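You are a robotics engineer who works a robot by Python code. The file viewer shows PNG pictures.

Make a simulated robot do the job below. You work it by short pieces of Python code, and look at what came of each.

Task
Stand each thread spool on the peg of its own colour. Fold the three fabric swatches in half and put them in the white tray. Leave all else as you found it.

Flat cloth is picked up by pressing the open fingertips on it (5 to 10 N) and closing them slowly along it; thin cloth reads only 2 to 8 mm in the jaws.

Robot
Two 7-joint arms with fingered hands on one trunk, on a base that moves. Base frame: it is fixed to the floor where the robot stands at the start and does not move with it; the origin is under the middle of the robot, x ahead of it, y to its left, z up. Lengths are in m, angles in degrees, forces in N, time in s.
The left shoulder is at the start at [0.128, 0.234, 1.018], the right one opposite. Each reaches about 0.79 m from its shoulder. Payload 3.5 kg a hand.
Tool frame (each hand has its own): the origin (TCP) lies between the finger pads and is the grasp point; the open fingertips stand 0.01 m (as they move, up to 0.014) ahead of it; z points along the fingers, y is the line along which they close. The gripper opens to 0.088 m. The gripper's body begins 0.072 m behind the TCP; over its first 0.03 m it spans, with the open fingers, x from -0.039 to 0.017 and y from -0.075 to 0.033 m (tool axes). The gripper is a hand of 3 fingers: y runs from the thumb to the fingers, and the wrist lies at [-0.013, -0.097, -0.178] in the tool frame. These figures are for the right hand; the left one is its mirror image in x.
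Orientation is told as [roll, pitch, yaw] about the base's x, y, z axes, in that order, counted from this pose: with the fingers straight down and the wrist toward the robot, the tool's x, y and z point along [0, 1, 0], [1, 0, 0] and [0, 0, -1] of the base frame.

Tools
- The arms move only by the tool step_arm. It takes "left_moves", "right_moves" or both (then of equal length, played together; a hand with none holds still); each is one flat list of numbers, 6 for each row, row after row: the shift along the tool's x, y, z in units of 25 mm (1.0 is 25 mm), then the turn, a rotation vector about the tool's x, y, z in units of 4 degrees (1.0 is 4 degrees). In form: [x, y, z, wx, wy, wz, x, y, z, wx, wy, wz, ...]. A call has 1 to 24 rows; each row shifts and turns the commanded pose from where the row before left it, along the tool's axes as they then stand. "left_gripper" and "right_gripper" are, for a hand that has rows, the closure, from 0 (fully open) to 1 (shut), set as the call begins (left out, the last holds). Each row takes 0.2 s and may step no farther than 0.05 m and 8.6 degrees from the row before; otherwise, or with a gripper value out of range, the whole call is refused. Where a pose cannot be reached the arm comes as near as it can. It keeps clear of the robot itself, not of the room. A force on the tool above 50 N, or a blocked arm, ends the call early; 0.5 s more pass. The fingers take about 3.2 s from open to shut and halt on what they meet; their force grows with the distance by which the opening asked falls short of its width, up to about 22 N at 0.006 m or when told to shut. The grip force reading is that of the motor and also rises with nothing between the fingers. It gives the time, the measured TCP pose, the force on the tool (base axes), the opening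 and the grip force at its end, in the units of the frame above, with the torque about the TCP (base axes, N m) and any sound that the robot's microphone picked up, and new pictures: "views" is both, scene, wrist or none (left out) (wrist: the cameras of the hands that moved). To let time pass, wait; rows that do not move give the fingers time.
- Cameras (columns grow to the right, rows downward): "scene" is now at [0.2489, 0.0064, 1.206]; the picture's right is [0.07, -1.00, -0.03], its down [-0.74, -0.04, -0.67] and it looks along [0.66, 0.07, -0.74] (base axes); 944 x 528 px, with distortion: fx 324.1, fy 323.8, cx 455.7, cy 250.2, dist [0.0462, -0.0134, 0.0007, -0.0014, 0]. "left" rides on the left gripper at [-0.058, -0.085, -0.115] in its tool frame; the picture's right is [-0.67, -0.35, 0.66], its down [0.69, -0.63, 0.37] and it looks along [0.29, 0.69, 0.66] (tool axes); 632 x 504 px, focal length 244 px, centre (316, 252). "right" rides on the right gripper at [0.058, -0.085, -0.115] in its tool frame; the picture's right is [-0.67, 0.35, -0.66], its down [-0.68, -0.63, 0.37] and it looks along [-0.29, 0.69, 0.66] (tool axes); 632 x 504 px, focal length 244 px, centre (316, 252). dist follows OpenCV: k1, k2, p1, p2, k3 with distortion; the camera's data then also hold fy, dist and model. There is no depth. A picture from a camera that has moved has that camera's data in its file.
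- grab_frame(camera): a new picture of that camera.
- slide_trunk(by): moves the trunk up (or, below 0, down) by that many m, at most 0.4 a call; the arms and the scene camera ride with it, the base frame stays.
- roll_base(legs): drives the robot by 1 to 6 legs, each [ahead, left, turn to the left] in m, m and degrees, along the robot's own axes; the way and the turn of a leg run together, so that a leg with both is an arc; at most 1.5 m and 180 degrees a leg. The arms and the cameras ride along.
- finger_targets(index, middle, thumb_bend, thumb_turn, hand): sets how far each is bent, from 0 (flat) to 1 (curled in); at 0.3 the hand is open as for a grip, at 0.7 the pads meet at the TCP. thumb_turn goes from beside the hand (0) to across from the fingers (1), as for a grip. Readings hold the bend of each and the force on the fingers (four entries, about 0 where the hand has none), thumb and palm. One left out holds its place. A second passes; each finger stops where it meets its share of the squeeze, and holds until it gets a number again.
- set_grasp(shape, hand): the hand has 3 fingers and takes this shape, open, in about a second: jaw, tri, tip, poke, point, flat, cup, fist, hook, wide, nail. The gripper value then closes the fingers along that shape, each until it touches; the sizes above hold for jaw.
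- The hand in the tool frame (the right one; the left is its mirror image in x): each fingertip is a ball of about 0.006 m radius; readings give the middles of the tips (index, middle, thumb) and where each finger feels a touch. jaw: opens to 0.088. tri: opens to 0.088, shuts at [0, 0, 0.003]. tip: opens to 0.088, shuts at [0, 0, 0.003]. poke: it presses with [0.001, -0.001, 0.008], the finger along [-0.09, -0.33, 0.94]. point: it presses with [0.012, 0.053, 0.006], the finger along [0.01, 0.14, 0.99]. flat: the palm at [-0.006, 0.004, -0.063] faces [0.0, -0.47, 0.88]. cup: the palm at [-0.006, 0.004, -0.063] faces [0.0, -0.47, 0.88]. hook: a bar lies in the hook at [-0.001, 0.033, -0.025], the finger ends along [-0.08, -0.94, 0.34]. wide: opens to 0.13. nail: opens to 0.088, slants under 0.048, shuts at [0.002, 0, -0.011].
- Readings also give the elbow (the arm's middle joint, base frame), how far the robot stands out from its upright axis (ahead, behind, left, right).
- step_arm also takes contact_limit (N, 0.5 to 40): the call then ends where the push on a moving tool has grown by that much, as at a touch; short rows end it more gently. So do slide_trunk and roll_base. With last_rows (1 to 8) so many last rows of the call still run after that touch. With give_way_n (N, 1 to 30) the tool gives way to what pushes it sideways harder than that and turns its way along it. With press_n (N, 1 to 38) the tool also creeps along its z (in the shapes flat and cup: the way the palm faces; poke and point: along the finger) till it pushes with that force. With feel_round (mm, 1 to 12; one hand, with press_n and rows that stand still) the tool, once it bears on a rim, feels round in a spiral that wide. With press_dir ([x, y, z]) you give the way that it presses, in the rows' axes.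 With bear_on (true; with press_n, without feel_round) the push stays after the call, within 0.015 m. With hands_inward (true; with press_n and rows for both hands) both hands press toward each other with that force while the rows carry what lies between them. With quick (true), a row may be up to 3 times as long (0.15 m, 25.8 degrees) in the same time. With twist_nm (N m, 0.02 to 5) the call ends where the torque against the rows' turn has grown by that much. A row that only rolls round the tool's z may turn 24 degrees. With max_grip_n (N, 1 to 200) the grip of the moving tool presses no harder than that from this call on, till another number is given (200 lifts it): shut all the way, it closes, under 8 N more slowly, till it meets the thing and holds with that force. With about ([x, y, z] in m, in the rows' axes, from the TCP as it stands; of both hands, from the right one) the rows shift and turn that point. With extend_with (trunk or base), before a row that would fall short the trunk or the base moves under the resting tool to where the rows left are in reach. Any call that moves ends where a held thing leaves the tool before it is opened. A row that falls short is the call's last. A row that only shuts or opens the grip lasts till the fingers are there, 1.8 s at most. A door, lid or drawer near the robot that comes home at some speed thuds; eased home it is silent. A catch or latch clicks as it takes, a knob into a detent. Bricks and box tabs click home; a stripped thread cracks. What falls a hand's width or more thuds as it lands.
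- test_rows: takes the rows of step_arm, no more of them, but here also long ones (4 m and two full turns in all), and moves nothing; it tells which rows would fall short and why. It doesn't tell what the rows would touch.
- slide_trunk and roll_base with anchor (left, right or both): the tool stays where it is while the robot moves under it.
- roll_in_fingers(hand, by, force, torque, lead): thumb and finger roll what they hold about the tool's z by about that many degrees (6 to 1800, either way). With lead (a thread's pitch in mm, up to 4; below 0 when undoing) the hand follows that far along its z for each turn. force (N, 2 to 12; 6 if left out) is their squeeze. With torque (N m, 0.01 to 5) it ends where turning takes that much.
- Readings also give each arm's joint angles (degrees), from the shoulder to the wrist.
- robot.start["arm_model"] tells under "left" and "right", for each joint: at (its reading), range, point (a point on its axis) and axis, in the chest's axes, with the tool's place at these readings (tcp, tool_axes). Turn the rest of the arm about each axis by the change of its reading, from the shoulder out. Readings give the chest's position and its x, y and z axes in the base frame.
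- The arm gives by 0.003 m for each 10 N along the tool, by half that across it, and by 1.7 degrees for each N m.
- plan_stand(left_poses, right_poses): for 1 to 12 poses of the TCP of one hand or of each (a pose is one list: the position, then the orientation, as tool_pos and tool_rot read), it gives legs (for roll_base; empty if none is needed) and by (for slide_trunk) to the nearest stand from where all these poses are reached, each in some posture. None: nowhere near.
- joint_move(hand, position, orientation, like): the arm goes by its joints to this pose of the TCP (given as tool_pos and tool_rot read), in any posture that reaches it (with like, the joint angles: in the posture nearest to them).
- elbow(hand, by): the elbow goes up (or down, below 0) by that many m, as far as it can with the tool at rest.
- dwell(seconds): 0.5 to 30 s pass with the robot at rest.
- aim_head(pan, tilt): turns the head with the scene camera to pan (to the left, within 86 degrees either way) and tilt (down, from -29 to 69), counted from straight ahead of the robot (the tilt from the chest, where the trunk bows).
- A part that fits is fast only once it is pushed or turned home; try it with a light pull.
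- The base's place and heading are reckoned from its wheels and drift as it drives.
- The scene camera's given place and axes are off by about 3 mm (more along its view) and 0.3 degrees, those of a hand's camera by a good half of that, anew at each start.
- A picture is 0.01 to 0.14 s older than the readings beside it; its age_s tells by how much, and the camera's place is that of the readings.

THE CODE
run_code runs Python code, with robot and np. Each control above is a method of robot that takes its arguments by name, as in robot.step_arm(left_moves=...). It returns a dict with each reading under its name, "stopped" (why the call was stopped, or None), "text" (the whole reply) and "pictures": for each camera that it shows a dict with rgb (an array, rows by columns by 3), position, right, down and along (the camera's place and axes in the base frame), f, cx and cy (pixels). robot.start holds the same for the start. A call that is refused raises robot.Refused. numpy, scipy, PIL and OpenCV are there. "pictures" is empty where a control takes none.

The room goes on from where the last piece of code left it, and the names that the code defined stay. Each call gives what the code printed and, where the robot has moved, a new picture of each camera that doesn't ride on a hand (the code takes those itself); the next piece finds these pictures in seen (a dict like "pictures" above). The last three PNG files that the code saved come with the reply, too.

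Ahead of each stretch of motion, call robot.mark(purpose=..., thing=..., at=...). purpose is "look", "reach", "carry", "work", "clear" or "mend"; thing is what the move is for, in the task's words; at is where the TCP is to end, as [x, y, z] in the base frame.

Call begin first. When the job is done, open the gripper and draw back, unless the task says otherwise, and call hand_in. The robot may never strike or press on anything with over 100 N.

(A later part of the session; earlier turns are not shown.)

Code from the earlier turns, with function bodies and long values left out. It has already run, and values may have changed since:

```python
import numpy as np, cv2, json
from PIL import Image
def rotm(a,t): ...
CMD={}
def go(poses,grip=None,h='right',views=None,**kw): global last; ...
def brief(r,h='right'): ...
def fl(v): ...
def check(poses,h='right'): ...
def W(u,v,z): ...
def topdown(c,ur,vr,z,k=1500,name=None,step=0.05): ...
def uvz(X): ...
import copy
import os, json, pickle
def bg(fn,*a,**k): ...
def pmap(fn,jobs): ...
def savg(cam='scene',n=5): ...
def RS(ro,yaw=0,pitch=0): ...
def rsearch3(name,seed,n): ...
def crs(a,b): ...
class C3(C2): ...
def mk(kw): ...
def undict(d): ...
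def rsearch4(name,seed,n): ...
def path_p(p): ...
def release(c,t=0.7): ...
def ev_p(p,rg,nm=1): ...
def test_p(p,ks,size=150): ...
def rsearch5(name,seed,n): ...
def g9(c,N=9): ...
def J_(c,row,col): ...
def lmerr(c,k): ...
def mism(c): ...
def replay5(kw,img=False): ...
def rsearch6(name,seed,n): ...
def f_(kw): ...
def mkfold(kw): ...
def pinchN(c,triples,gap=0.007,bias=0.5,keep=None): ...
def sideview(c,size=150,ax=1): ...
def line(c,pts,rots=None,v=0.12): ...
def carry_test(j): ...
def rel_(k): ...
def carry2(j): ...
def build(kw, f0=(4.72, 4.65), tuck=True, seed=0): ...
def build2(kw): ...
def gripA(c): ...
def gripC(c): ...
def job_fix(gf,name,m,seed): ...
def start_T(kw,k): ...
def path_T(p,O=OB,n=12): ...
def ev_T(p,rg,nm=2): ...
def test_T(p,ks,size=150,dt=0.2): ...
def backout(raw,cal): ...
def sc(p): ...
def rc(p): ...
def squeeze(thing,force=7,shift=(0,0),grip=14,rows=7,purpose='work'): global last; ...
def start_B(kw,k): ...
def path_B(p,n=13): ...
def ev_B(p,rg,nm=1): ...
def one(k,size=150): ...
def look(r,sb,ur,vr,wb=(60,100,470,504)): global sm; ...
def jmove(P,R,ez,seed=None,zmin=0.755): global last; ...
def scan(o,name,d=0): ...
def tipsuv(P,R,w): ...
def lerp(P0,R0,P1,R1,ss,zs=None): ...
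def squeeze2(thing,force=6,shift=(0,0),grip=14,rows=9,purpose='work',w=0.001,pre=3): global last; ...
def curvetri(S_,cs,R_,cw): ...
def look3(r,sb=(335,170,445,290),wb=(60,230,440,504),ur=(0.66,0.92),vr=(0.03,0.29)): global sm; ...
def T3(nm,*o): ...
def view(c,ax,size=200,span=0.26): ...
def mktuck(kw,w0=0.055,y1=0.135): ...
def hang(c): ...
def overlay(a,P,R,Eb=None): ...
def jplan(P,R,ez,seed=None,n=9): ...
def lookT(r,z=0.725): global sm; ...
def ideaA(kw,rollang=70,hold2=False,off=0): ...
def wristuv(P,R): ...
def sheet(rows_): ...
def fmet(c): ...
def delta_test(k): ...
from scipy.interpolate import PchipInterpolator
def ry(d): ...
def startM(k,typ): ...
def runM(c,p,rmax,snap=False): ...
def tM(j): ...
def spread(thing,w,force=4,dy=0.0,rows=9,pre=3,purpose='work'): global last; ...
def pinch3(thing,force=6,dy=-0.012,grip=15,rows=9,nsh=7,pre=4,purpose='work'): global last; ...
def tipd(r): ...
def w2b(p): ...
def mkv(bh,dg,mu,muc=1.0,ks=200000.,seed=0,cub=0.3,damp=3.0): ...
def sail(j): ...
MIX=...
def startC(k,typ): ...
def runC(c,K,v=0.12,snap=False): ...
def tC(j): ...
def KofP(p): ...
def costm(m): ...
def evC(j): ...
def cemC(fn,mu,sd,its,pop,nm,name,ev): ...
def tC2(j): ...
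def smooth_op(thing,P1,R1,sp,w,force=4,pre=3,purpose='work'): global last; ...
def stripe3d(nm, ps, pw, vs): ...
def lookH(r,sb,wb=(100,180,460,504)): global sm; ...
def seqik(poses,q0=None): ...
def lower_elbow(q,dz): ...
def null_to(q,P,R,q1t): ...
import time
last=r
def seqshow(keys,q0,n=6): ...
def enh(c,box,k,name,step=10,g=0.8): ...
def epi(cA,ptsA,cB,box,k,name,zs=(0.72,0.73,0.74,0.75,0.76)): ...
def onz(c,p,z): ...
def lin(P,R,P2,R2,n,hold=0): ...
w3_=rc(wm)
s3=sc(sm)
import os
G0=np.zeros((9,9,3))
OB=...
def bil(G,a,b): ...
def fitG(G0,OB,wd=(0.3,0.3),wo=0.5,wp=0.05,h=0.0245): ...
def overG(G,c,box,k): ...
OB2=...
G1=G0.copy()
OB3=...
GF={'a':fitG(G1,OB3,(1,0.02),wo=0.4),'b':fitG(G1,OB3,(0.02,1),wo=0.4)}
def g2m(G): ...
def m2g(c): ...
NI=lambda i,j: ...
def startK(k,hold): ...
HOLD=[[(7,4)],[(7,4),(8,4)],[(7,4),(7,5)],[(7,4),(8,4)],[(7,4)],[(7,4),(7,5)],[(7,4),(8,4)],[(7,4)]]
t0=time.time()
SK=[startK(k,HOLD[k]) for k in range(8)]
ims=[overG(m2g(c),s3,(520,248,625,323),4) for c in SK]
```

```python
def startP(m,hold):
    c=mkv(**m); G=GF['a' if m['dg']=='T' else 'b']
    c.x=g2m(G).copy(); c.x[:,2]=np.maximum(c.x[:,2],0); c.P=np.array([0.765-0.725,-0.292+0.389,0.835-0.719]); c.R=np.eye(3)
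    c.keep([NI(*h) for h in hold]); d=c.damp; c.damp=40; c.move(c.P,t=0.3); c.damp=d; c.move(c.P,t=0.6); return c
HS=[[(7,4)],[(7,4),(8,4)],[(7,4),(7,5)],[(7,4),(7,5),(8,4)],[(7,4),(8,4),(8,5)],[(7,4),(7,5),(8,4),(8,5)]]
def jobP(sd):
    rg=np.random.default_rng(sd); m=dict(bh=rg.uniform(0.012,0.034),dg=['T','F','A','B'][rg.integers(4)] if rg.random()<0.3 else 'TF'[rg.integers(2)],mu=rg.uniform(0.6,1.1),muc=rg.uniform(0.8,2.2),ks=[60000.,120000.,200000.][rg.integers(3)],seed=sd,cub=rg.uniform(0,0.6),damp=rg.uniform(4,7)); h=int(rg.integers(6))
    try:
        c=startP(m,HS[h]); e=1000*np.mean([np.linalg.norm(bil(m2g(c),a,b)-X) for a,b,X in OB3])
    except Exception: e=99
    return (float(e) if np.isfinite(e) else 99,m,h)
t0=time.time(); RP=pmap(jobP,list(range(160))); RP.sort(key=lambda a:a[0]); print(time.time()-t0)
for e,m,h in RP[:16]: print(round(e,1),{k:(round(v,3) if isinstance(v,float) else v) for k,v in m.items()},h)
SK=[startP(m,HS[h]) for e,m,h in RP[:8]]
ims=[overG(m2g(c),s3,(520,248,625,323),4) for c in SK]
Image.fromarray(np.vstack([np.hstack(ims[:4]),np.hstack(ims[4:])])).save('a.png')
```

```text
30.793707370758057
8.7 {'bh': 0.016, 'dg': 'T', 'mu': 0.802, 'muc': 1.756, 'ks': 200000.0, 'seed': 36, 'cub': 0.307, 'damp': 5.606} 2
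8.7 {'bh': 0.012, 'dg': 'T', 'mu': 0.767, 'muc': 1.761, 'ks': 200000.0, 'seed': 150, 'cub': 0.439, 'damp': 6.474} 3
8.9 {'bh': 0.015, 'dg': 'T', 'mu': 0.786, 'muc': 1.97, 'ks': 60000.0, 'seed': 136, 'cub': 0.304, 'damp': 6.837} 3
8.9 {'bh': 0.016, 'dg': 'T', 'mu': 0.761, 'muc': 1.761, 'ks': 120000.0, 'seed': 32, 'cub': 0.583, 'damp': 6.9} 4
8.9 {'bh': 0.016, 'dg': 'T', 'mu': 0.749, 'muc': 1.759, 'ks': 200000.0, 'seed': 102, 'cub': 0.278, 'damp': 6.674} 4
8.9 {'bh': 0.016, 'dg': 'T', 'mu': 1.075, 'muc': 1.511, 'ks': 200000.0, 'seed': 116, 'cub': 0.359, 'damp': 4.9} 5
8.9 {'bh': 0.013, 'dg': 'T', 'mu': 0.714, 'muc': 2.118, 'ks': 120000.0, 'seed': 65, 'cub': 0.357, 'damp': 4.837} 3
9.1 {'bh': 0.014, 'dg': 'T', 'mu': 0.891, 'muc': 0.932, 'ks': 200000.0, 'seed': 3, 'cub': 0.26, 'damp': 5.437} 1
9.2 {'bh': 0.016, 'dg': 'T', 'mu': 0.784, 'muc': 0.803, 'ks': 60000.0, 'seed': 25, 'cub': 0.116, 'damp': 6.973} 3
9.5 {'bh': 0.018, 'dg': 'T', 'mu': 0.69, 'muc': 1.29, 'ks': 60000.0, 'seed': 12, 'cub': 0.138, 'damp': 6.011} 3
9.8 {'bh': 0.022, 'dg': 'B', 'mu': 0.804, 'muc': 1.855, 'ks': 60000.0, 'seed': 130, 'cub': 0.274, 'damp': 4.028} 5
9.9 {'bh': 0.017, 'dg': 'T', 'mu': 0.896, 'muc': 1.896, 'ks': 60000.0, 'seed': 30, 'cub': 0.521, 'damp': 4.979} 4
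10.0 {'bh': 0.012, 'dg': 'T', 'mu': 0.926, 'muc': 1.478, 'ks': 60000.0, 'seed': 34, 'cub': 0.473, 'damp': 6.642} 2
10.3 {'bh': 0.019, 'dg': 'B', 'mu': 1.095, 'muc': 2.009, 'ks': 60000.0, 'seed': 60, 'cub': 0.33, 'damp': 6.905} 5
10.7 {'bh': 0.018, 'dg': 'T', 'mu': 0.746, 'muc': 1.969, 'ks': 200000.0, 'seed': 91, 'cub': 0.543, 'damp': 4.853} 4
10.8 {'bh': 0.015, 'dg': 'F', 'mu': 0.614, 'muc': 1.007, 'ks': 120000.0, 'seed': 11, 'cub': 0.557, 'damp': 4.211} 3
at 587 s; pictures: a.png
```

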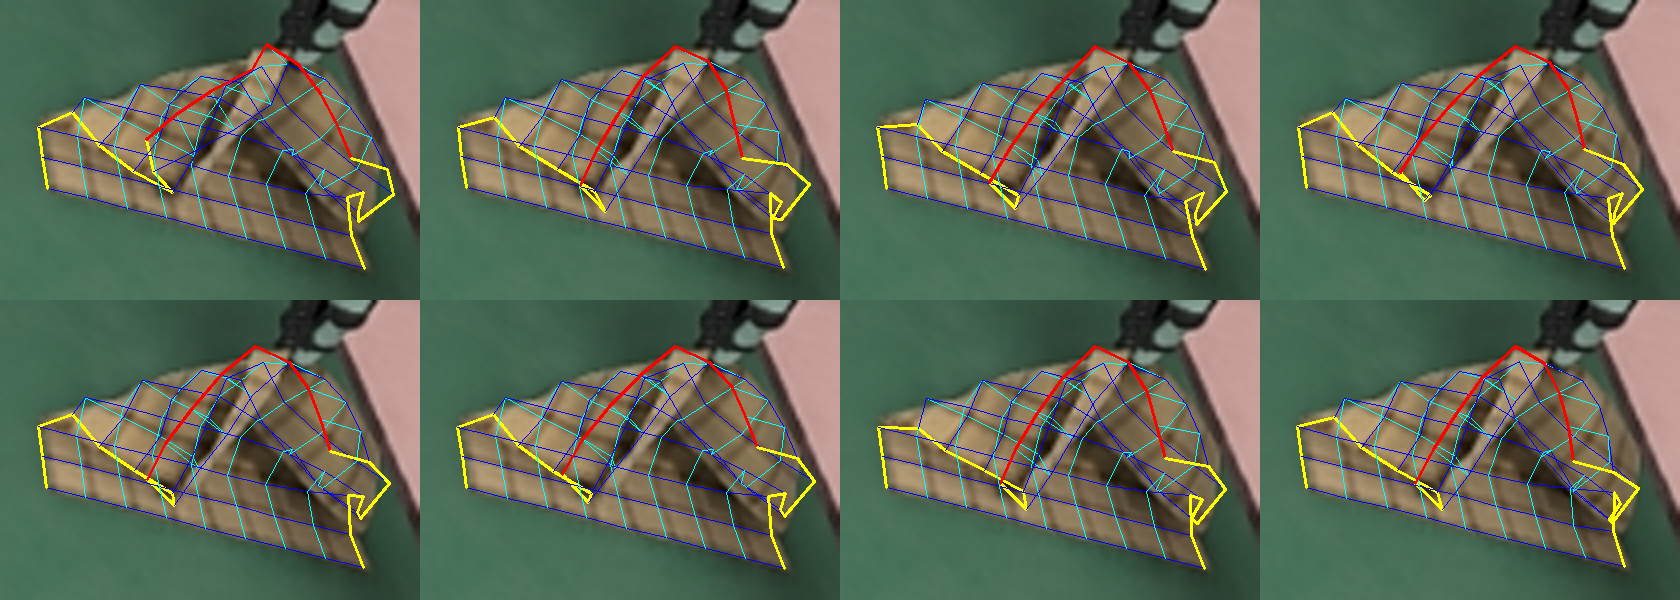

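```python
SK=[startP(m,HS[h]) for e,m,h in [RP[i] for i in (0,1,3,5,7,8,9,10,13,15)]]
def RM(yaw,pitch,ro=0): return rotm([0,0,1],-np.radians(yaw))@ry(pitch)@rotm([1,0,0],np.radians(ro))
K0=[0.765,-0.292,0.835,3,-2,0]
def area(c):
    a=np.zeros((500,500),np.uint8); uv=((c.x[:,:2]-c.x[:,:2].mean(0))*1000+250).astype(np.int32)
    for t in c.T: cv2.fillConvexPoly(a,uv[t],1)
    return a.sum()/(197*197)*100
def kpath(K,K0_=None):
    K=np.array([K0 if K0_ is None else K0_]+[list(k)+[0]*(6-len(k)) for k in K],float)
    s=np.r_[0,np.cumsum(np.linalg.norm(np.diff(K[:,:3],axis=0),axis=1)+0.0008*np.linalg.norm(np.diff(K[:,3:],axis=0),axis=1)+1e-4)]
    return PchipInterpolator(s,K),s[-1]
def runK(c,K,v=0.12,snap=0,K0_=None,rel=True):
    c=copy.deepcopy(c); f,L=kpath(K,K0_); T=L/v; n=20; k0=K0 if K0_ is None else K0_; R0=RM(*k0[3:]).T@np.eye(3); Rb=c.R.copy(); ims=[]
    for i in range(1,n+1):
        t=i/n; t=0.6*t+0.4*(3*t*t-2*t**3); q=f(t*L); c.move(q[:3]-[0.725,-0.389,0.719],RM(*q[3:])@R0@Rb,T/n)
        if snap and i in (5,10,15): ims.append(viewT(c,snap))
    c.move(c.P,t=0.15)
    if rel: c.damp=15; c.settle(0.4)
    if snap: ims.append(viewT(c,snap))
    return c,ims
def viewT(c,size=130):
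    return np.ascontiguousarray(np.rot90(view(c,'top',size,0.28)[:, :],0))
def viewT(c,size=130,span=0.28):
    X=c.x-np.r_[(c.x[:,:2].max(0)+c.x[:,:2].min(0))/2,0]; im=np.zeros((size,size,3),np.uint8); im[:]=(62,110,80)
    p=np.c_[0.5-X[:,1]/span,0.5-X[:,0]/span]*size
    nr=np.cross(X[c.T[:,1]]-X[c.T[:,0]],X[c.T[:,2]]-X[c.T[:,0]]); nz=nr[:,2]/np.linalg.norm(nr,axis=1)
    for t in np.argsort(X[:,2][c.T].mean(1)):
        col=np.array((228,198,150) if nz[t]>0 else (150,175,235))*(0.5+0.5*abs(nz[t])); q=(p[c.T[t]]*4).astype(np.int32)
        cv2.fillConvexPoly(im,q,tuple(map(int,col)),shift=2); cv2.polylines(im,[q],True,tuple(map(int,col*0.6)),1,shift=2)
    for k in (0,8,72,80): cv2.circle(im,tuple(p[k].astype(int)),3,(255,0,0) if k>9 else (255,255,0),-1)
    return im
def tabK(Ks,name='a.png',v=0.12,S=None,K0_=None,met=None):
    S=SK if S is None else S; met=met or (lambda c:'%d'%area(c))
    def j_(a):
        c,ims=runK(S[a[1]],Ks[a[0]],v,150,K0_); im=ims[-1].copy(); cv2.putText(im,met(c),(2,12),0,0.4,(255,255,255),1); return im
    o=pmap(j_,[(a,b) for a in range(len(Ks)) for b in range(len(S))]); n=len(S)
    Image.fromarray(np.vstack([np.hstack(o[a*n:(a+1)*n]) for a in range(len(Ks))])).save(name)
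t0=time.time()
tabK([[(0.85,-0.29,0.80,3,3),(0.91,-0.29,0.74,3,8)],
[(0.83,-0.29,0.765,3,3),(0.92,-0.29,0.74,3,8)],
[(0.84,-0.29,0.85,3,3),(0.90,-0.29,0.79,3,8),(0.90,-0.29,0.735,3,8)],
[(0.84,-0.24,0.80,20,3),(0.90,-0.26,0.74,10,8)],
[(0.84,-0.34,0.80,30,3),(0.90,-0.31,0.74,10,8)],
[(0.78,-0.29,0.76,20,3),(0.85,-0.29,0.75,20,3),(0.93,-0.29,0.74,3,8)]]); print(time.time()-t0)
```

```text
32.87051177024841
at 587 s; pictures: a.png
```

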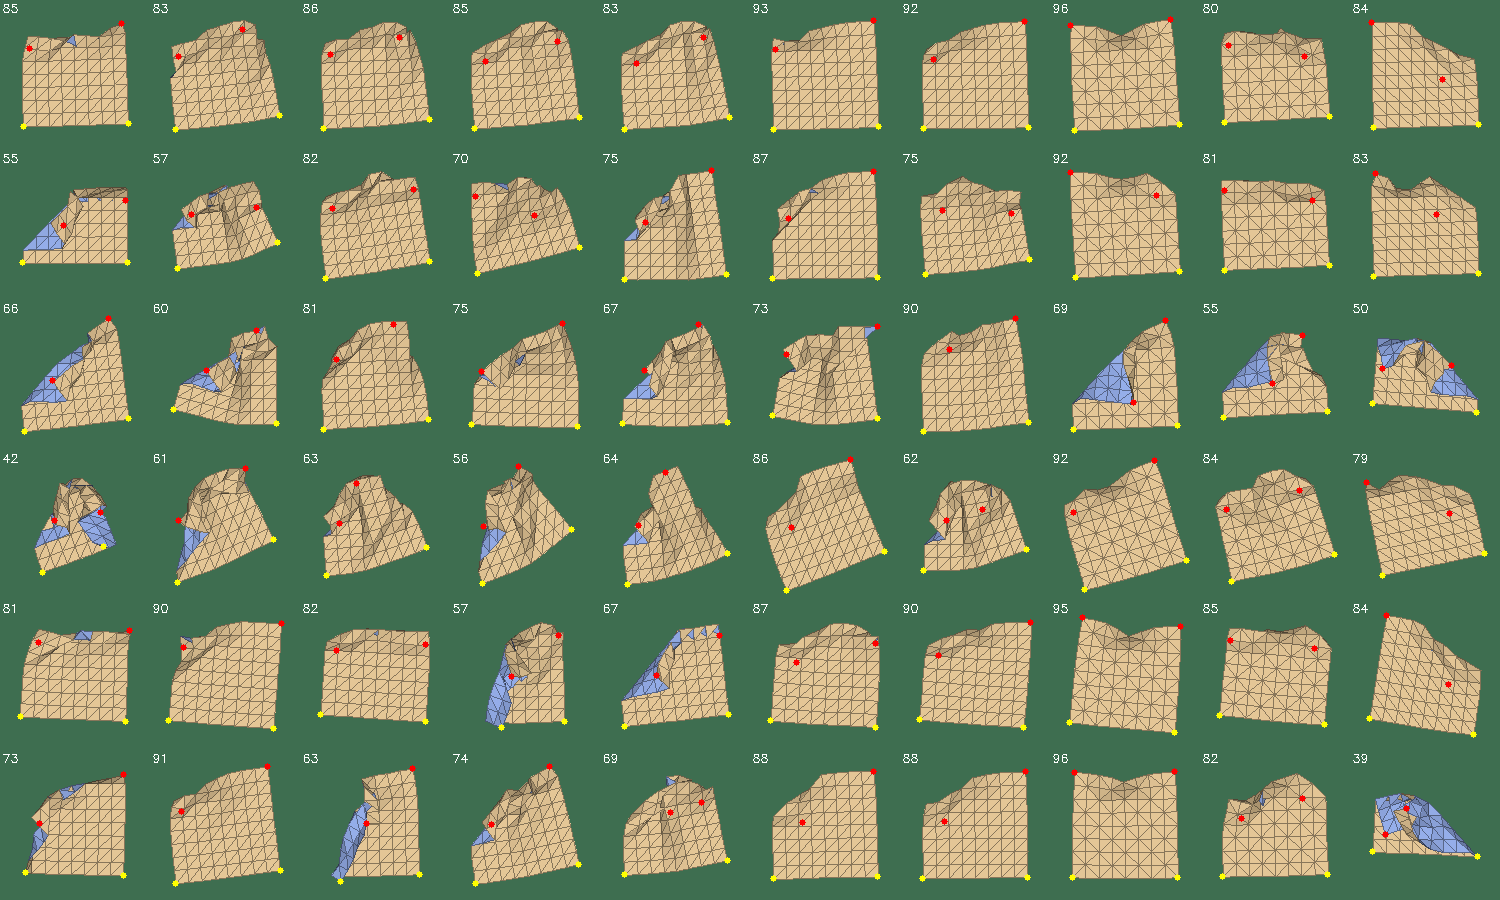

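```python
t0=time.time()
tabK([[(0.85,-0.295,0.80,8,20),(0.90,-0.295,0.745,3,33)],
[(0.85,-0.295,0.805,8,20),(0.92,-0.295,0.775,3,33),(0.89,-0.295,0.74,3,33)],
[(0.85,-0.295,0.805,8,5),(0.93,-0.295,0.78,3,10),(0.895,-0.295,0.735,3,10)],
[(0.85,-0.295,0.805,8,5),(0.93,-0.295,0.765,3,10),(0.90,-0.295,0.735,3,33)],
[(0.83,-0.30,0.81,15,30),(0.90,-0.30,0.78,8,40),(0.885,-0.295,0.74,3,35)],
[(0.85,-0.30,0.80,15,-5),(0.92,-0.30,0.76,8,5),(0.905,-0.295,0.735,3,30)]]); print(time.time()-t0)
```

```text
31.09943914413452
at 587 s; pictures: a.png
```

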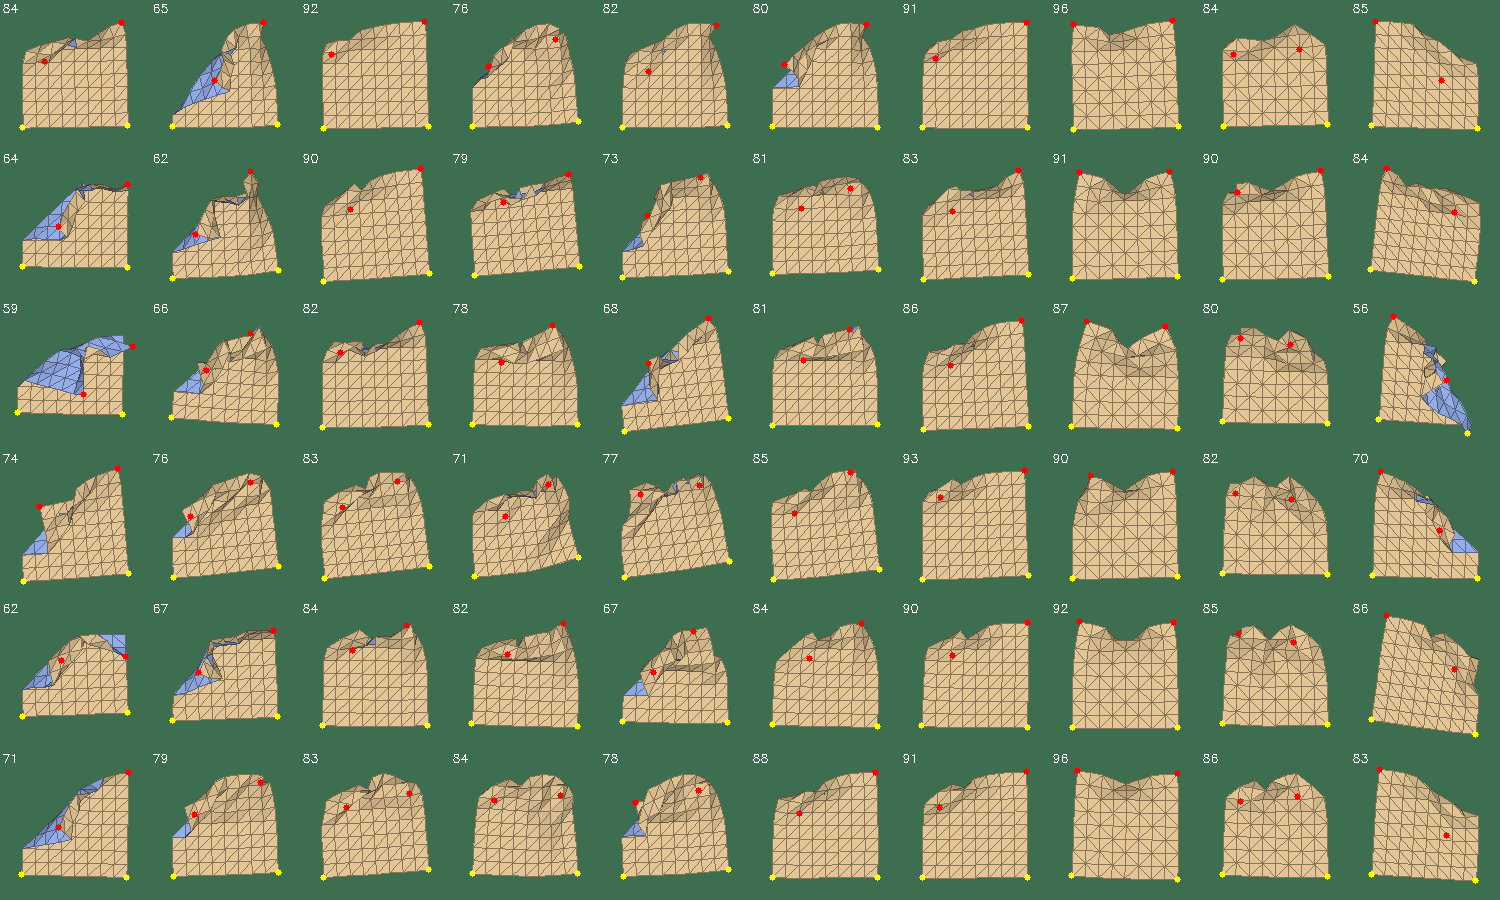

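```python
def decK(x): return [tuple(x[0:6]),tuple(x[6:12]),(x[12],x[13],0.738,x[14],x[15],x[16])],x[17]
x0=np.array([0.81,-0.293,0.825,5,0,0, 0.87,-0.293,0.785,5,4,0, 0.905,-0.293,3,8,0, 0.14])
sd0=np.array([0.02,0.02,0.015,18,12,12, 0.02,0.02,0.015,18,10,12, 0.015,0.015,14,10,10, 0.06])
lo_=np.array([0.72,-0.34,0.75,-50,-25,-35, 0.75,-0.34,0.74,-50,-5,-35, 0.85,-0.33,-40,3,-25, 0.06]); hi_=np.array([0.9,-0.22,0.89,60,40,35, 0.94,-0.22,0.87,60,40,35, 0.94,-0.24,40,35,25, 0.30])
def cemK(tag,x0,sd0,lo,hi,dec,cost,S,its=12,n=28,nm=4,seed=0,K0_=None):
    rg=np.random.default_rng(seed); m=x0.copy(); sd=sd0.copy(); hist=[]
    for it in range(its):
        X=np.clip(m+sd*rg.normal(size=(n,len(m))),lo,hi); X[0]=m; ks=rg.choice(len(S),nm,replace=False); C=[]
        for x in X:
            K,v=dec(x); cs=[]
            for k in ks:
                try: v_=cost(runK(S[k],K,v,0,K0_)[0])
                except Exception: v_=99
                cs.append(v_ if np.isfinite(v_) else 99)
            C.append(np.mean(cs))
        C=np.array(C); o=np.argsort(C)[:max(5,n//4)]; w=np.log(len(o)+0.5)-np.log(np.arange(1,len(o)+1)); w/=w.sum()
        m2=w@X[o]; sd=0.75*sd+0.25*np.sqrt(w@(X[o]-m)**2); m=0.25*m+0.75*m2
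        hist.append((m.copy(),sd.copy(),C[0],C[o].mean(),C.mean())); pickle.dump(hist,open(tag+'.pkl','wb'))
def cflat(c): return 100-area(c)
def cfold(c):
    f=fmet(c); return 0.6*f[0]+0.15*(f[1]+f[2])+1.0*abs(f[3]-49)+0.3*max(f[4]-20,0)
def decF(x): return [tuple(x[0:6]),tuple(x[6:12]),tuple(x[12:18]),(x[18],x[19],0.742,x[20],x[21],x[22])],x[23]
xf=np.array([0.77,-0.29,0.86,0,15,0, 0.73,-0.29,0.83,0,35,0, 0.71,-0.29,0.78,0,35,0, 0.735,-0.29,0,30,0, 0.14])
sf=np.array([0.03,0.025,0.02,20,15,12, 0.03,0.025,0.02,20,12,12, 0.02,0.02,0.015,15,10,12, 0.012,0.012,14,8,10, 0.06])
lof=np.array([0.66,-0.35,0.75,-60,-30,-35]*3+[0.69,-0.33,-40,-10,-25,0.06]); hif=np.array([0.9,-0.22,0.92,60,60,35]*2+[0.9,-0.22,0.92,60,45,35]+[0.78,-0.24,40,35,25,0.30])
p1=bg(cemK,'kflat',x0,sd0,lo_,hi_,decK,cflat,SK,its=14)
p2=bg(cemK,'kfold',xf,sf,lof,hif,decF,cfold,SK,its=14)
time.sleep(5); print('started')
```

```text
started
at 587 s; pictures: none, as the robot has not moved
```

```python
q0=np.array(last['right_joint angles'])
keys=[(CMD['right'][0],CMD['right'][1]),(W(0.905,-0.29,0.74),RS(0,3,8)),(W(0.86,-0.29,0.79),RS(0,45,7)),(W(0.83,-0.28,0.73),RS(0,90,7)),(W(0.83,-0.27,0.805),RS(0,90,10)),(W(0.83,-0.10,0.755),RS(0,90,28)),(W(0.89,-0.10,0.755),RS(0,90,15)),(W(0.83,-0.13,0.80),RS(0,45,0)),(W(0.82,-0.15,0.73),RS(0,0,0)),(W(0.84,-0.10,0.93),RS(10,0,8)),(W(0.82,0.1,0.935),RS(24,-4,8)),(W(0.82,0.383,0.935),RS(24,-4,10))]
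Q=seqshow(keys,q0)
keys=[(CMD['right'][0],CMD['right'][1]),(W(0.905,-0.29,0.74),RS(0,3,8)),(W(0.86,-0.29,0.79),RS(0,-45,7)),(W(0.82,-0.28,0.73),RS(-15,-90,0)),(W(0.82,-0.27,0.805),RS(-15,-90,0)),(W(0.82,-0.10,0.755),RS(0,-90,-28))]
Q=seqshow(keys,q0)
```

```text
mg 10.8 er 0.0038
[ 0.905 -0.29   0.74 ] [ -0.  56.  64.  59.  59. -68.  19.] [ 0.499 -0.266  0.863]
[ 0.86 -0.29  0.79] [   7.   52.   64.   79.   36. -108.   79.] [ 0.504 -0.237  0.84 ]
[ 0.83 -0.28  0.73] [  28.   49.   63.   61.   13. -128.  121.] [ 0.536 -0.15   0.83 ]
[ 0.83  -0.27   0.805] [  34.   53.   63.   67.   11. -139.  120.] [ 0.552 -0.134  0.849]
[ 0.83  -0.1    0.755] [  52.   40.   43.   52.   -7. -144.  143.] [ 0.542 -0.019  0.838]
[ 0.89  -0.1    0.755] [  69.   58.   34.   13.   -5. -118.  140.] [ 0.592 -0.02   0.953]
[ 0.83 -0.13  0.8 ] [  34.   41.   58.   91.   30. -136.   89.] [ 0.524 -0.104  0.805]
[ 0.82 -0.15  0.73] [   9.   40.   59.   94.   55. -101.   44.] [ 0.466 -0.218  0.788]
[ 0.84 -0.1   0.93] [  20.   59.   64.   97.   75. -124.   64.] [ 0.544 -0.197  0.867]
[0.82  0.1   0.935] [  37.   55.   39.   99.   70. -116.   81.] [ 0.563 -0.116  0.862]
[0.82  0.383 0.935] [ 79.  44.  -3.  57.  38. -89.  84.] [0.554 0.076 0.948]
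mg 34.5 er 0.0
[ 0.905 -0.29   0.74 ] [ -0.  56.  64.  59.  59. -68.  19.] [ 0.499 -0.266  0.863]
[ 0.86 -0.29  0.79] [ -4.  67.  76.  40. 104. -97. -33.] [ 0.518 -0.28   0.921]
[ 0.82 -0.28  0.73] [   0.   64.   74.   37.  111. -117.  -71.] [ 0.519 -0.269  0.901]
[ 0.82  -0.27   0.805] [  -5.   67.   76.   46.  121. -125.  -56.] [ 0.517 -0.282  0.922]
[ 0.82  -0.1    0.755] [  17.   72.   28.   60.  109. -120.  -22.] [ 0.563 -0.203  0.918]
at 587 s; pictures: none, as the robot has not moved
```

```python
def prog2(tags):
    for t in tags:
        try:
            h=pickle.load(open(t+'.pkl','rb')); print(t,len(h),[(round(a[2]),round(a[3]),round(a[4])) for a in h]); print(np.round(h[-1][0],3).tolist()); print(np.round(h[-1][1],3).tolist())
        except Exception as e: print(t,e)
time.sleep(240); prog2(['kflat','kfold'])
```

```text
kflat 1 [(12, 14, 28)]
[0.814, -0.293, 0.827, 3.234, -2.487, 0.007, 0.876, -0.297, 0.787, 7.617, 5.025, -1.254, 0.913, -0.293, 6.158, 7.189, -1.097, 0.154]
[0.019, 0.016, 0.013, 16.985, 10.686, 10.558, 0.019, 0.02, 0.015, 17.384, 8.781, 11.243, 0.015, 0.014, 12.764, 8.677, 9.164, 0.053]
kfold 1 [(63, 57, 67)]
[0.782, -0.287, 0.844, -1.837, 10.934, -1.127, 0.732, -0.29, 0.821, -4.844, 35.874, -3.617, 0.717, -0.288, 0.777, -8.285, 38.809, -3.263, 0.734, -0.289, 9.226, 26.66, 0.066, 0.139]
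[0.029, 0.022, 0.022, 17.466, 13.95, 12.635, 0.029, 0.021, 0.019, 17.69, 11.136, 12.725, 0.02, 0.02, 0.016, 16.906, 9.043, 10.464, 0.012, 0.011, 15.536, 7.884, 9.822, 0.062]
at 587 s; pictures: none, as the robot has not moved
```

```python
time.sleep(280); prog2(['kflat','kfold'])
```

```text
kflat 4 [(12, 14, 28), (13, 14, 21), (14, 15, 21), (15, 14, 19)]
[0.814, -0.288, 0.823, 6.814, -1.293, -2.278, 0.888, -0.3, 0.782, 6.388, -0.422, -9.047, 0.919, -0.285, 13.168, 12.486, -1.677, 0.176]
[0.016, 0.019, 0.009, 13.912, 9.014, 10.433, 0.017, 0.016, 0.012, 14.703, 8.241, 9.724, 0.015, 0.014, 10.949, 7.478, 7.992, 0.043]
kfold 2 [(63, 57, 67), (56, 54, 61)]
[0.795, -0.286, 0.826, 5.249, 18.329, -7.657, 0.736, -0.286, 0.817, -7.029, 36.896, -3.928, 0.729, -0.289, 0.774, -0.978, 39.558, -6.874, 0.738, -0.283, 2.658, 25.502, 4.405, 0.123]
[0.028, 0.019, 0.024, 17.896, 14.088, 12.755, 0.028, 0.02, 0.017, 19.858, 10.926, 10.994, 0.021, 0.019, 0.015, 21.21, 8.041, 10.394, 0.01, 0.011, 15.176, 7.205, 9.451, 0.059]
at 587 s; pictures: none, as the robot has not moved
```

```python
time.sleep(280); prog2(['kflat','kfold'])
```

```text
kflat 6 [(12, 14, 28), (13, 14, 21), (14, 15, 21), (15, 14, 19), (11, 11, 16), (13, 11, 14)]
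[0.811, -0.302, 0.824, 5.127, 0.191, -0.485, 0.886, -0.297, 0.781, -1.291, -1.996, -8.353, 0.92, -0.284, 13.17, 7.182, 5.987, 0.195]
[0.013, 0.017, 0.01, 11.578, 8.067, 10.358, 0.015, 0.016, 0.01, 16.902, 8.338, 8.247, 0.012, 0.011, 9.738, 7.504, 7.978, 0.044]
kfold 3 [(63, 57, 67), (56, 54, 61), (53, 58, 66)]
[0.793, -0.289, 0.814, 14.752, 17.195, -7.639, 0.744, -0.281, 0.815, -6.331, 34.766, -5.517, 0.728, -0.285, 0.776, 6.009, 39.539, -10.657, 0.736, -0.282, 4.321, 26.7, 4.277, 0.113]
[0.023, 0.018, 0.026, 18.54, 12.4, 14.347, 0.027, 0.018, 0.015, 16.952, 10.459, 10.01, 0.019, 0.018, 0.014, 19.376, 7.52, 10.372, 0.009, 0.01, 13.886, 6.202, 8.832, 0.052]
at 587 s; pictures: none, as the robot has not moved
```

```python
time.sleep(280); prog2(['kflat','kfold'])
```

```text
kflat 9 [(12, 14, 28), (13, 14, 21), (14, 15, 21), (15, 14, 19), (11, 11, 16), (13, 11, 14), (12, 12, 17), (10, 11, 16), (13, 12, 17)]
[0.805, -0.295, 0.82, 9.153, 5.954, -4.073, 0.891, -0.297, 0.775, -1.863, -2.257, -10.78, 0.916, -0.288, 14.921, 10.337, 6.092, 0.218]
[0.014, 0.012, 0.007, 9.447, 6.861, 7.342, 0.01, 0.011, 0.01, 12.756, 4.925, 7.508, 0.009, 0.008, 9.201, 5.984, 5.715, 0.038]
kfold 5 [(63, 57, 67), (56, 54, 61), (53, 58, 66), (46, 47, 56), (53, 49, 57)]
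[0.815, -0.282, 0.789, 15.93, 22.068, -3.045, 0.745, -0.283, 0.8, -17.557, 34.358, -4.02, 0.713, -0.288, 0.77, 4.413, 39.381, -4.628, 0.743, -0.282, -0.806, 28.13, 12.125, 0.097]
[0.029, 0.015, 0.023, 21.882, 12.646, 12.71, 0.021, 0.018, 0.015, 18.89, 10.085, 8.469, 0.022, 0.014, 0.014, 16.789, 6.911, 9.087, 0.009, 0.009, 13.365, 5.158, 10.226, 0.043]
at 587 s; pictures: none, as the robot has not moved
```

```python
time.sleep(280); prog2(['kflat','kfold'])
```

```text
kflat 12 [(12, 14, 28), (13, 14, 21), (14, 15, 21), (15, 14, 19), (11, 11, 16), (13, 11, 14), (12, 12, 17), (10, 11, 16), (13, 12, 17), (11, 11, 14), (13, 13, 17), (12, 12, 16)]
[0.812, -0.296, 0.821, 20.049, 0.912, -0.824, 0.891, -0.303, 0.775, -11.238, 3.722, -15.317, 0.916, -0.297, 15.837, 10.849, 7.482, 0.223]
[0.014, 0.009, 0.007, 10.61, 7.612, 5.138, 0.008, 0.01, 0.007, 12.708, 5.92, 6.37, 0.007, 0.007, 7.077, 5.061, 5.323, 0.031]
kfold 6 [(63, 57, 67), (56, 54, 61), (53, 58, 66), (46, 47, 56), (53, 49, 57), (50, 45, 53)]
[0.818, -0.283, 0.793, 17.119, 21.04, -4.628, 0.741, -0.285, 0.802, -17.568, 37.596, -2.719, 0.698, -0.302, 0.767, 3.682, 36.932, -5.895, 0.742, -0.287, 9.752, 26.71, 9.534, 0.09]
[0.026, 0.014, 0.02, 20.707, 13.223, 12.405, 0.019, 0.016, 0.014, 17.348, 10.734, 7.452, 0.023, 0.015, 0.013, 15.319, 6.825, 10.773, 0.008, 0.009, 14.432, 5.438, 9.439, 0.039]
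at 587 s; pictures: none, as the robot has not moved
```

```python
import signal
for p in (p1,p2):
    try: os.kill(p,signal.SIGKILL); os.waitpid(p,0)
    except Exception as e: print(e)
h=pickle.load(open('kflat.pkl','rb')); Kb,vb=decK(h[-1][0]); print(Kb,vb)
tabK([Kb,[(0.81,-0.295,0.822,6,0,0),(0.888,-0.297,0.778,4,2,-6),(0.917,-0.292,0.738,8,9,0)],
[(0.81,-0.295,0.822,3,0,0),(0.885,-0.295,0.778,3,3,0),(0.917,-0.293,0.738,3,8,0)],
[(0.81,-0.295,0.815,3,0,0),(0.875,-0.295,0.772,3,3,0),(0.915,-0.293,0.738,3,8,0)],
[(0.81,-0.295,0.822,3,0,0),(0.88,-0.295,0.778,3,3,0),(0.902,-0.293,0.738,3,8,0)]],v=0.2)
```

```text
[(np.float64(0.811744802988776), np.float64(-0.2958136881410296), np.float64(0.8206989253333838), np.float64(20.049170154587788), np.float64(0.9123255956631121), np.float64(-0.8236308058277774)), (np.float64(0.8914237303350484), np.float64(-0.30268263996627365), np.float64(0.7752233234826662), np.float64(-11.237513499530104), np.float64(3.7223536519411624), np.float64(-15.317201417170814)), (np.float64(0.9161210877607102), np.float64(-0.2967479227593278), 0.738, np.float64(15.837474890055212), np.float64(10.848752397267846), np.float64(7.4821302514694334))] 0.222704741234365
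at 587 s; pictures: a.png
```

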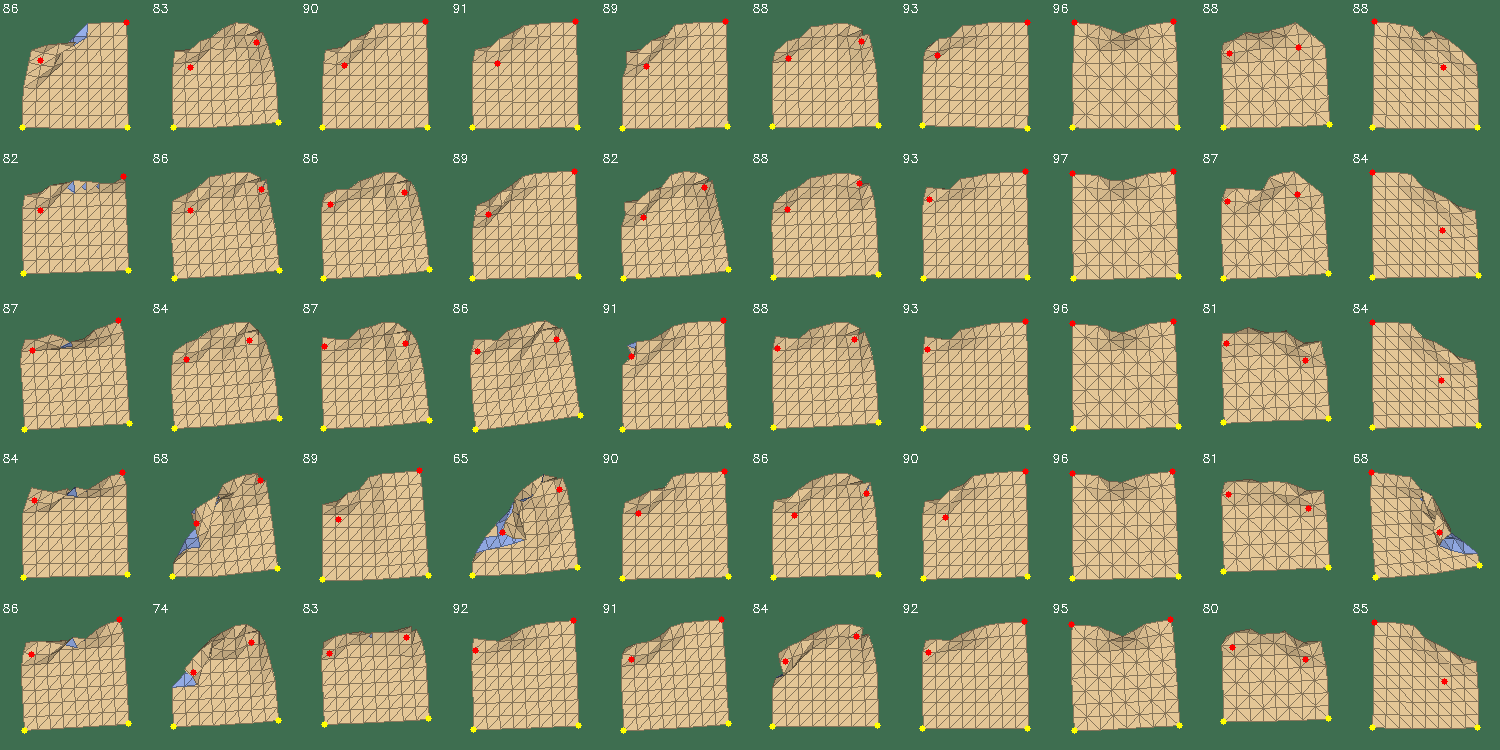

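```python
P,R=CMD['right']
f_,L_=kpath([(0.81,-0.295,0.822,3,0,0),(0.885,-0.295,0.778,3,4,0),(0.913,-0.293,0.741,3,8,0)])
n=7; ps=[]
for i in range(1,n+1):
    t=i/n; t=0.5*t+0.5*(3*t*t-2*t**3); q=f_(t*L_); ps.append((W(*q[:3]),RS(0,q[3],q[4])))
print([uvz(p).round(3) for p,_ in ps])
mg,er,E,Q,t=check(ps); print(mg,er,t,Q[-1].round(0),E[:,2].round(3))
robot.mark(purpose='work',thing='lay the checked fabric swatch open flat',at=fl(ps[-1][0]))
r=go(ps,views='both'); brief(r); tipd(r)
sm=savg(n=5); enh(sm,(510,220,635,330),9,'b.png',5); enh(r['pictures']['right'],(20,160,460,504),2.8,'a.png',20,0.65)
topdown(rc(r['pictures']['right']),(0.70,0.97),(-0.43,-0.15),0.722,3200,'c.png',step=0.025);
```

```text
[array([ 0.783, -0.294,  0.831]), array([ 0.807, -0.295,  0.823]), array([ 0.836, -0.295,  0.811]), array([ 0.864, -0.295,  0.794]), array([ 0.888, -0.295,  0.776]), array([ 0.904, -0.294,  0.756]), array([ 0.913, -0.293,  0.741])]
45.203917951701904 1.4235095149374054e-07 every row is in reach [  0.  58.  63.  55.  60. -66.  17.] [0.883 0.881 0.88  0.881 0.88  0.876 0.872]
t 589.3 stop None pos [0.9425, -0.1774, 0.7401] [0.1, -7.6, 3.9] err [ 0.1 -0.4 -0.9] F [-1.0, -0.7, 0.2] w 0.0 gf 19.8 [0.0, 0.1, 0.0, 0.0, 0.0, 0.0] 
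   q [0.0, 58.9, 62.4, 55.1, 60.5, -65.9, 17.4] elb [0.536, -0.199, 0.873] tips [[0.0051, -0.0033, 0.0023], [-0.0085, -0.0009, 0.0026], [-0.0008, -0.0083, 0.0028]]
tip dists [ 7.7 10.7]
at 589 s; pictures: scene, b.png, a.png, c.png
```

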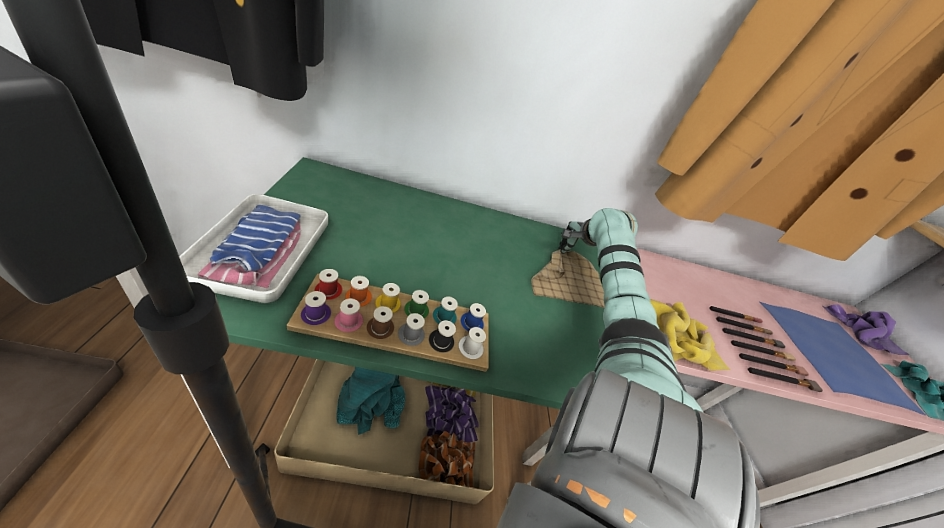

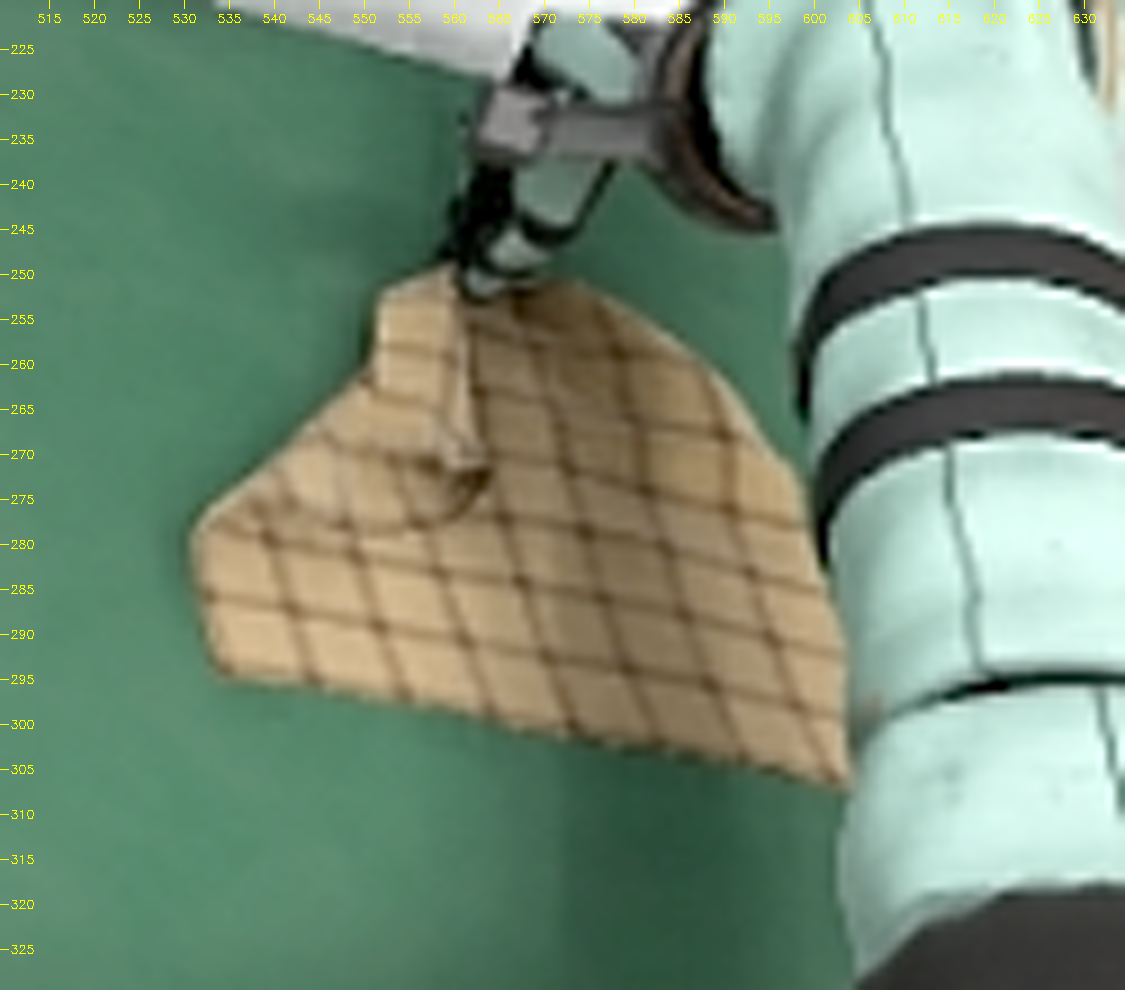

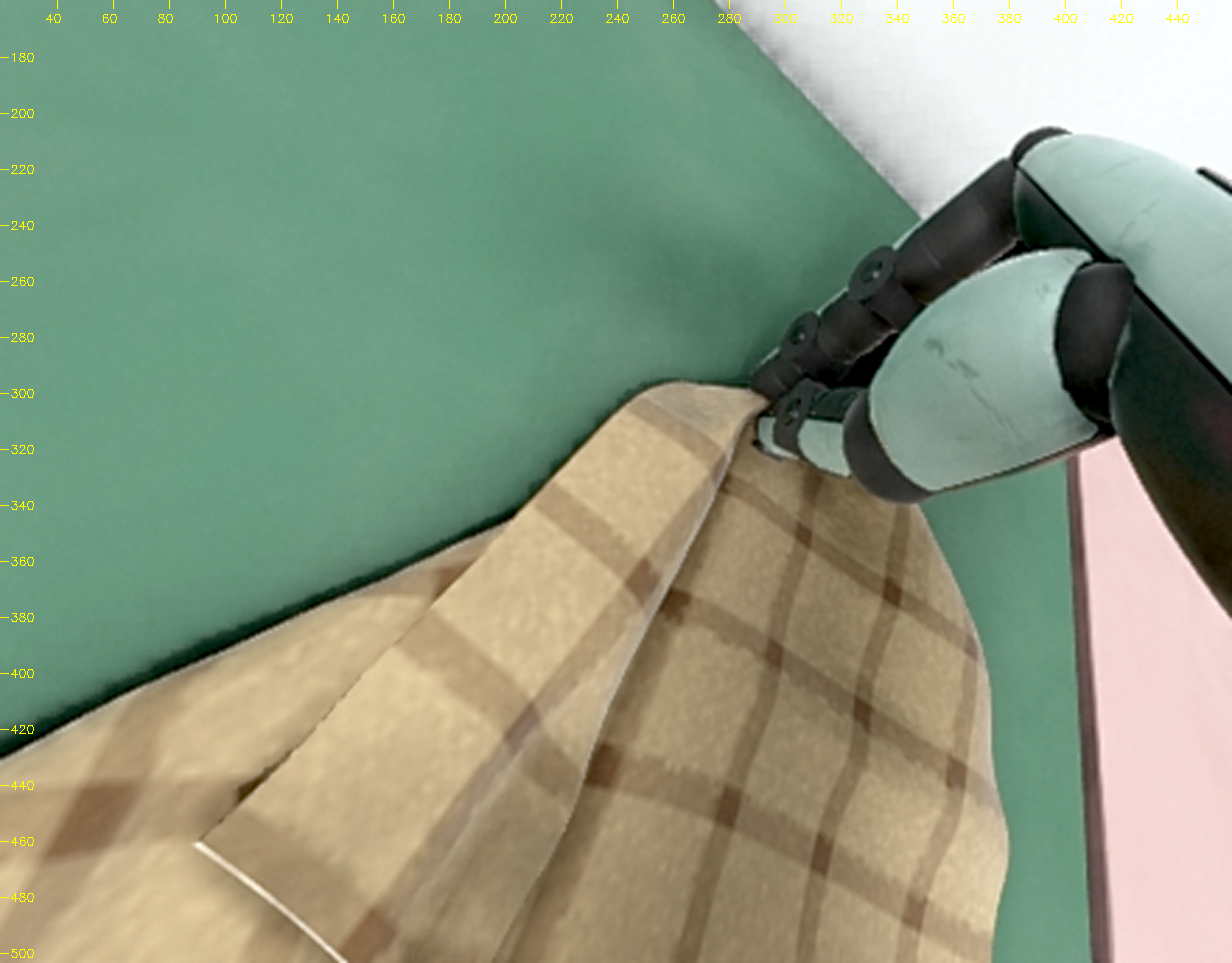

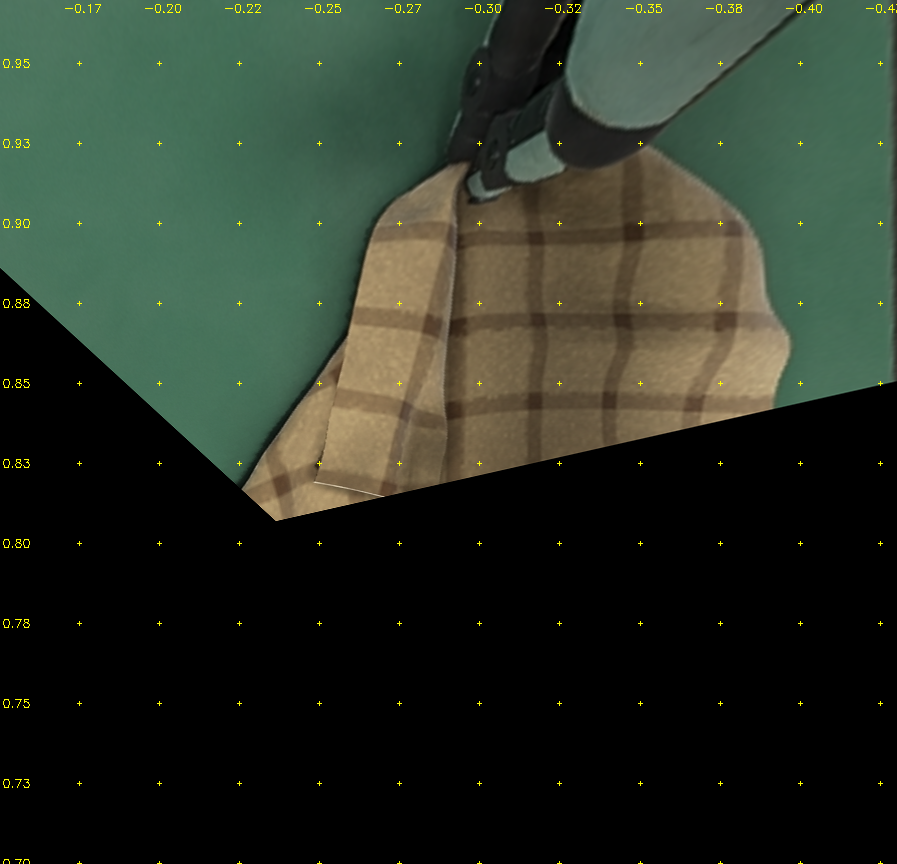

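```python
P,R=CMD['right']
P1=W(0.912,-0.293,0.7335); R1=RS(0,3,4)
ps=lin(P,R,P1,R1,2)
print(check(ps+[(W(0.925,-0.293,0.729),R1)])[:2], check(ps+[(W(0.925,-0.293,0.729),R1)])[3][-1].round(0))
r=go(ps)
r=spread('smooth the far edge of the checked fabric swatch and let go',0.028,force=3.5,dy=0.012,rows=7,pre=3)
sm=savg(n=5); enh(sm,(510,220,635,330),9,'b.png',5); enh(r['pictures']['right'],(20,160,460,504),2.8,'a.png',20,0.65)
```

```text
(np.float64(40.282427830226524), np.float64(2.1196406291545163e-07)) [  6.  64.  59.  42.  62. -65.  12.]
pressed at z 0.7314 [-0.4, -1.4, 3.5]
t 593.0 stop None pos [0.9533, -0.1757, 0.7323] [0.0, -3.6, 4.0] err [0.  0.  1.5] F [-1.1, -0.8, 3.7] w 0.0319 gf 0.1 [0.0, 0.0, 0.0, 0.1, 0.0, 0.0] 
   q [5.6, 64.7, 59.3, 42.2, 61.9, -65.8, 12.3] elb [0.559, -0.177, 0.895] tips [[0.0045, 0.0192, 0.0028], [-0.0102, 0.0202, 0.0033], [0.0001, -0.0256, 0.0025]]
at 593 s; pictures: scene, b.png, a.png
```

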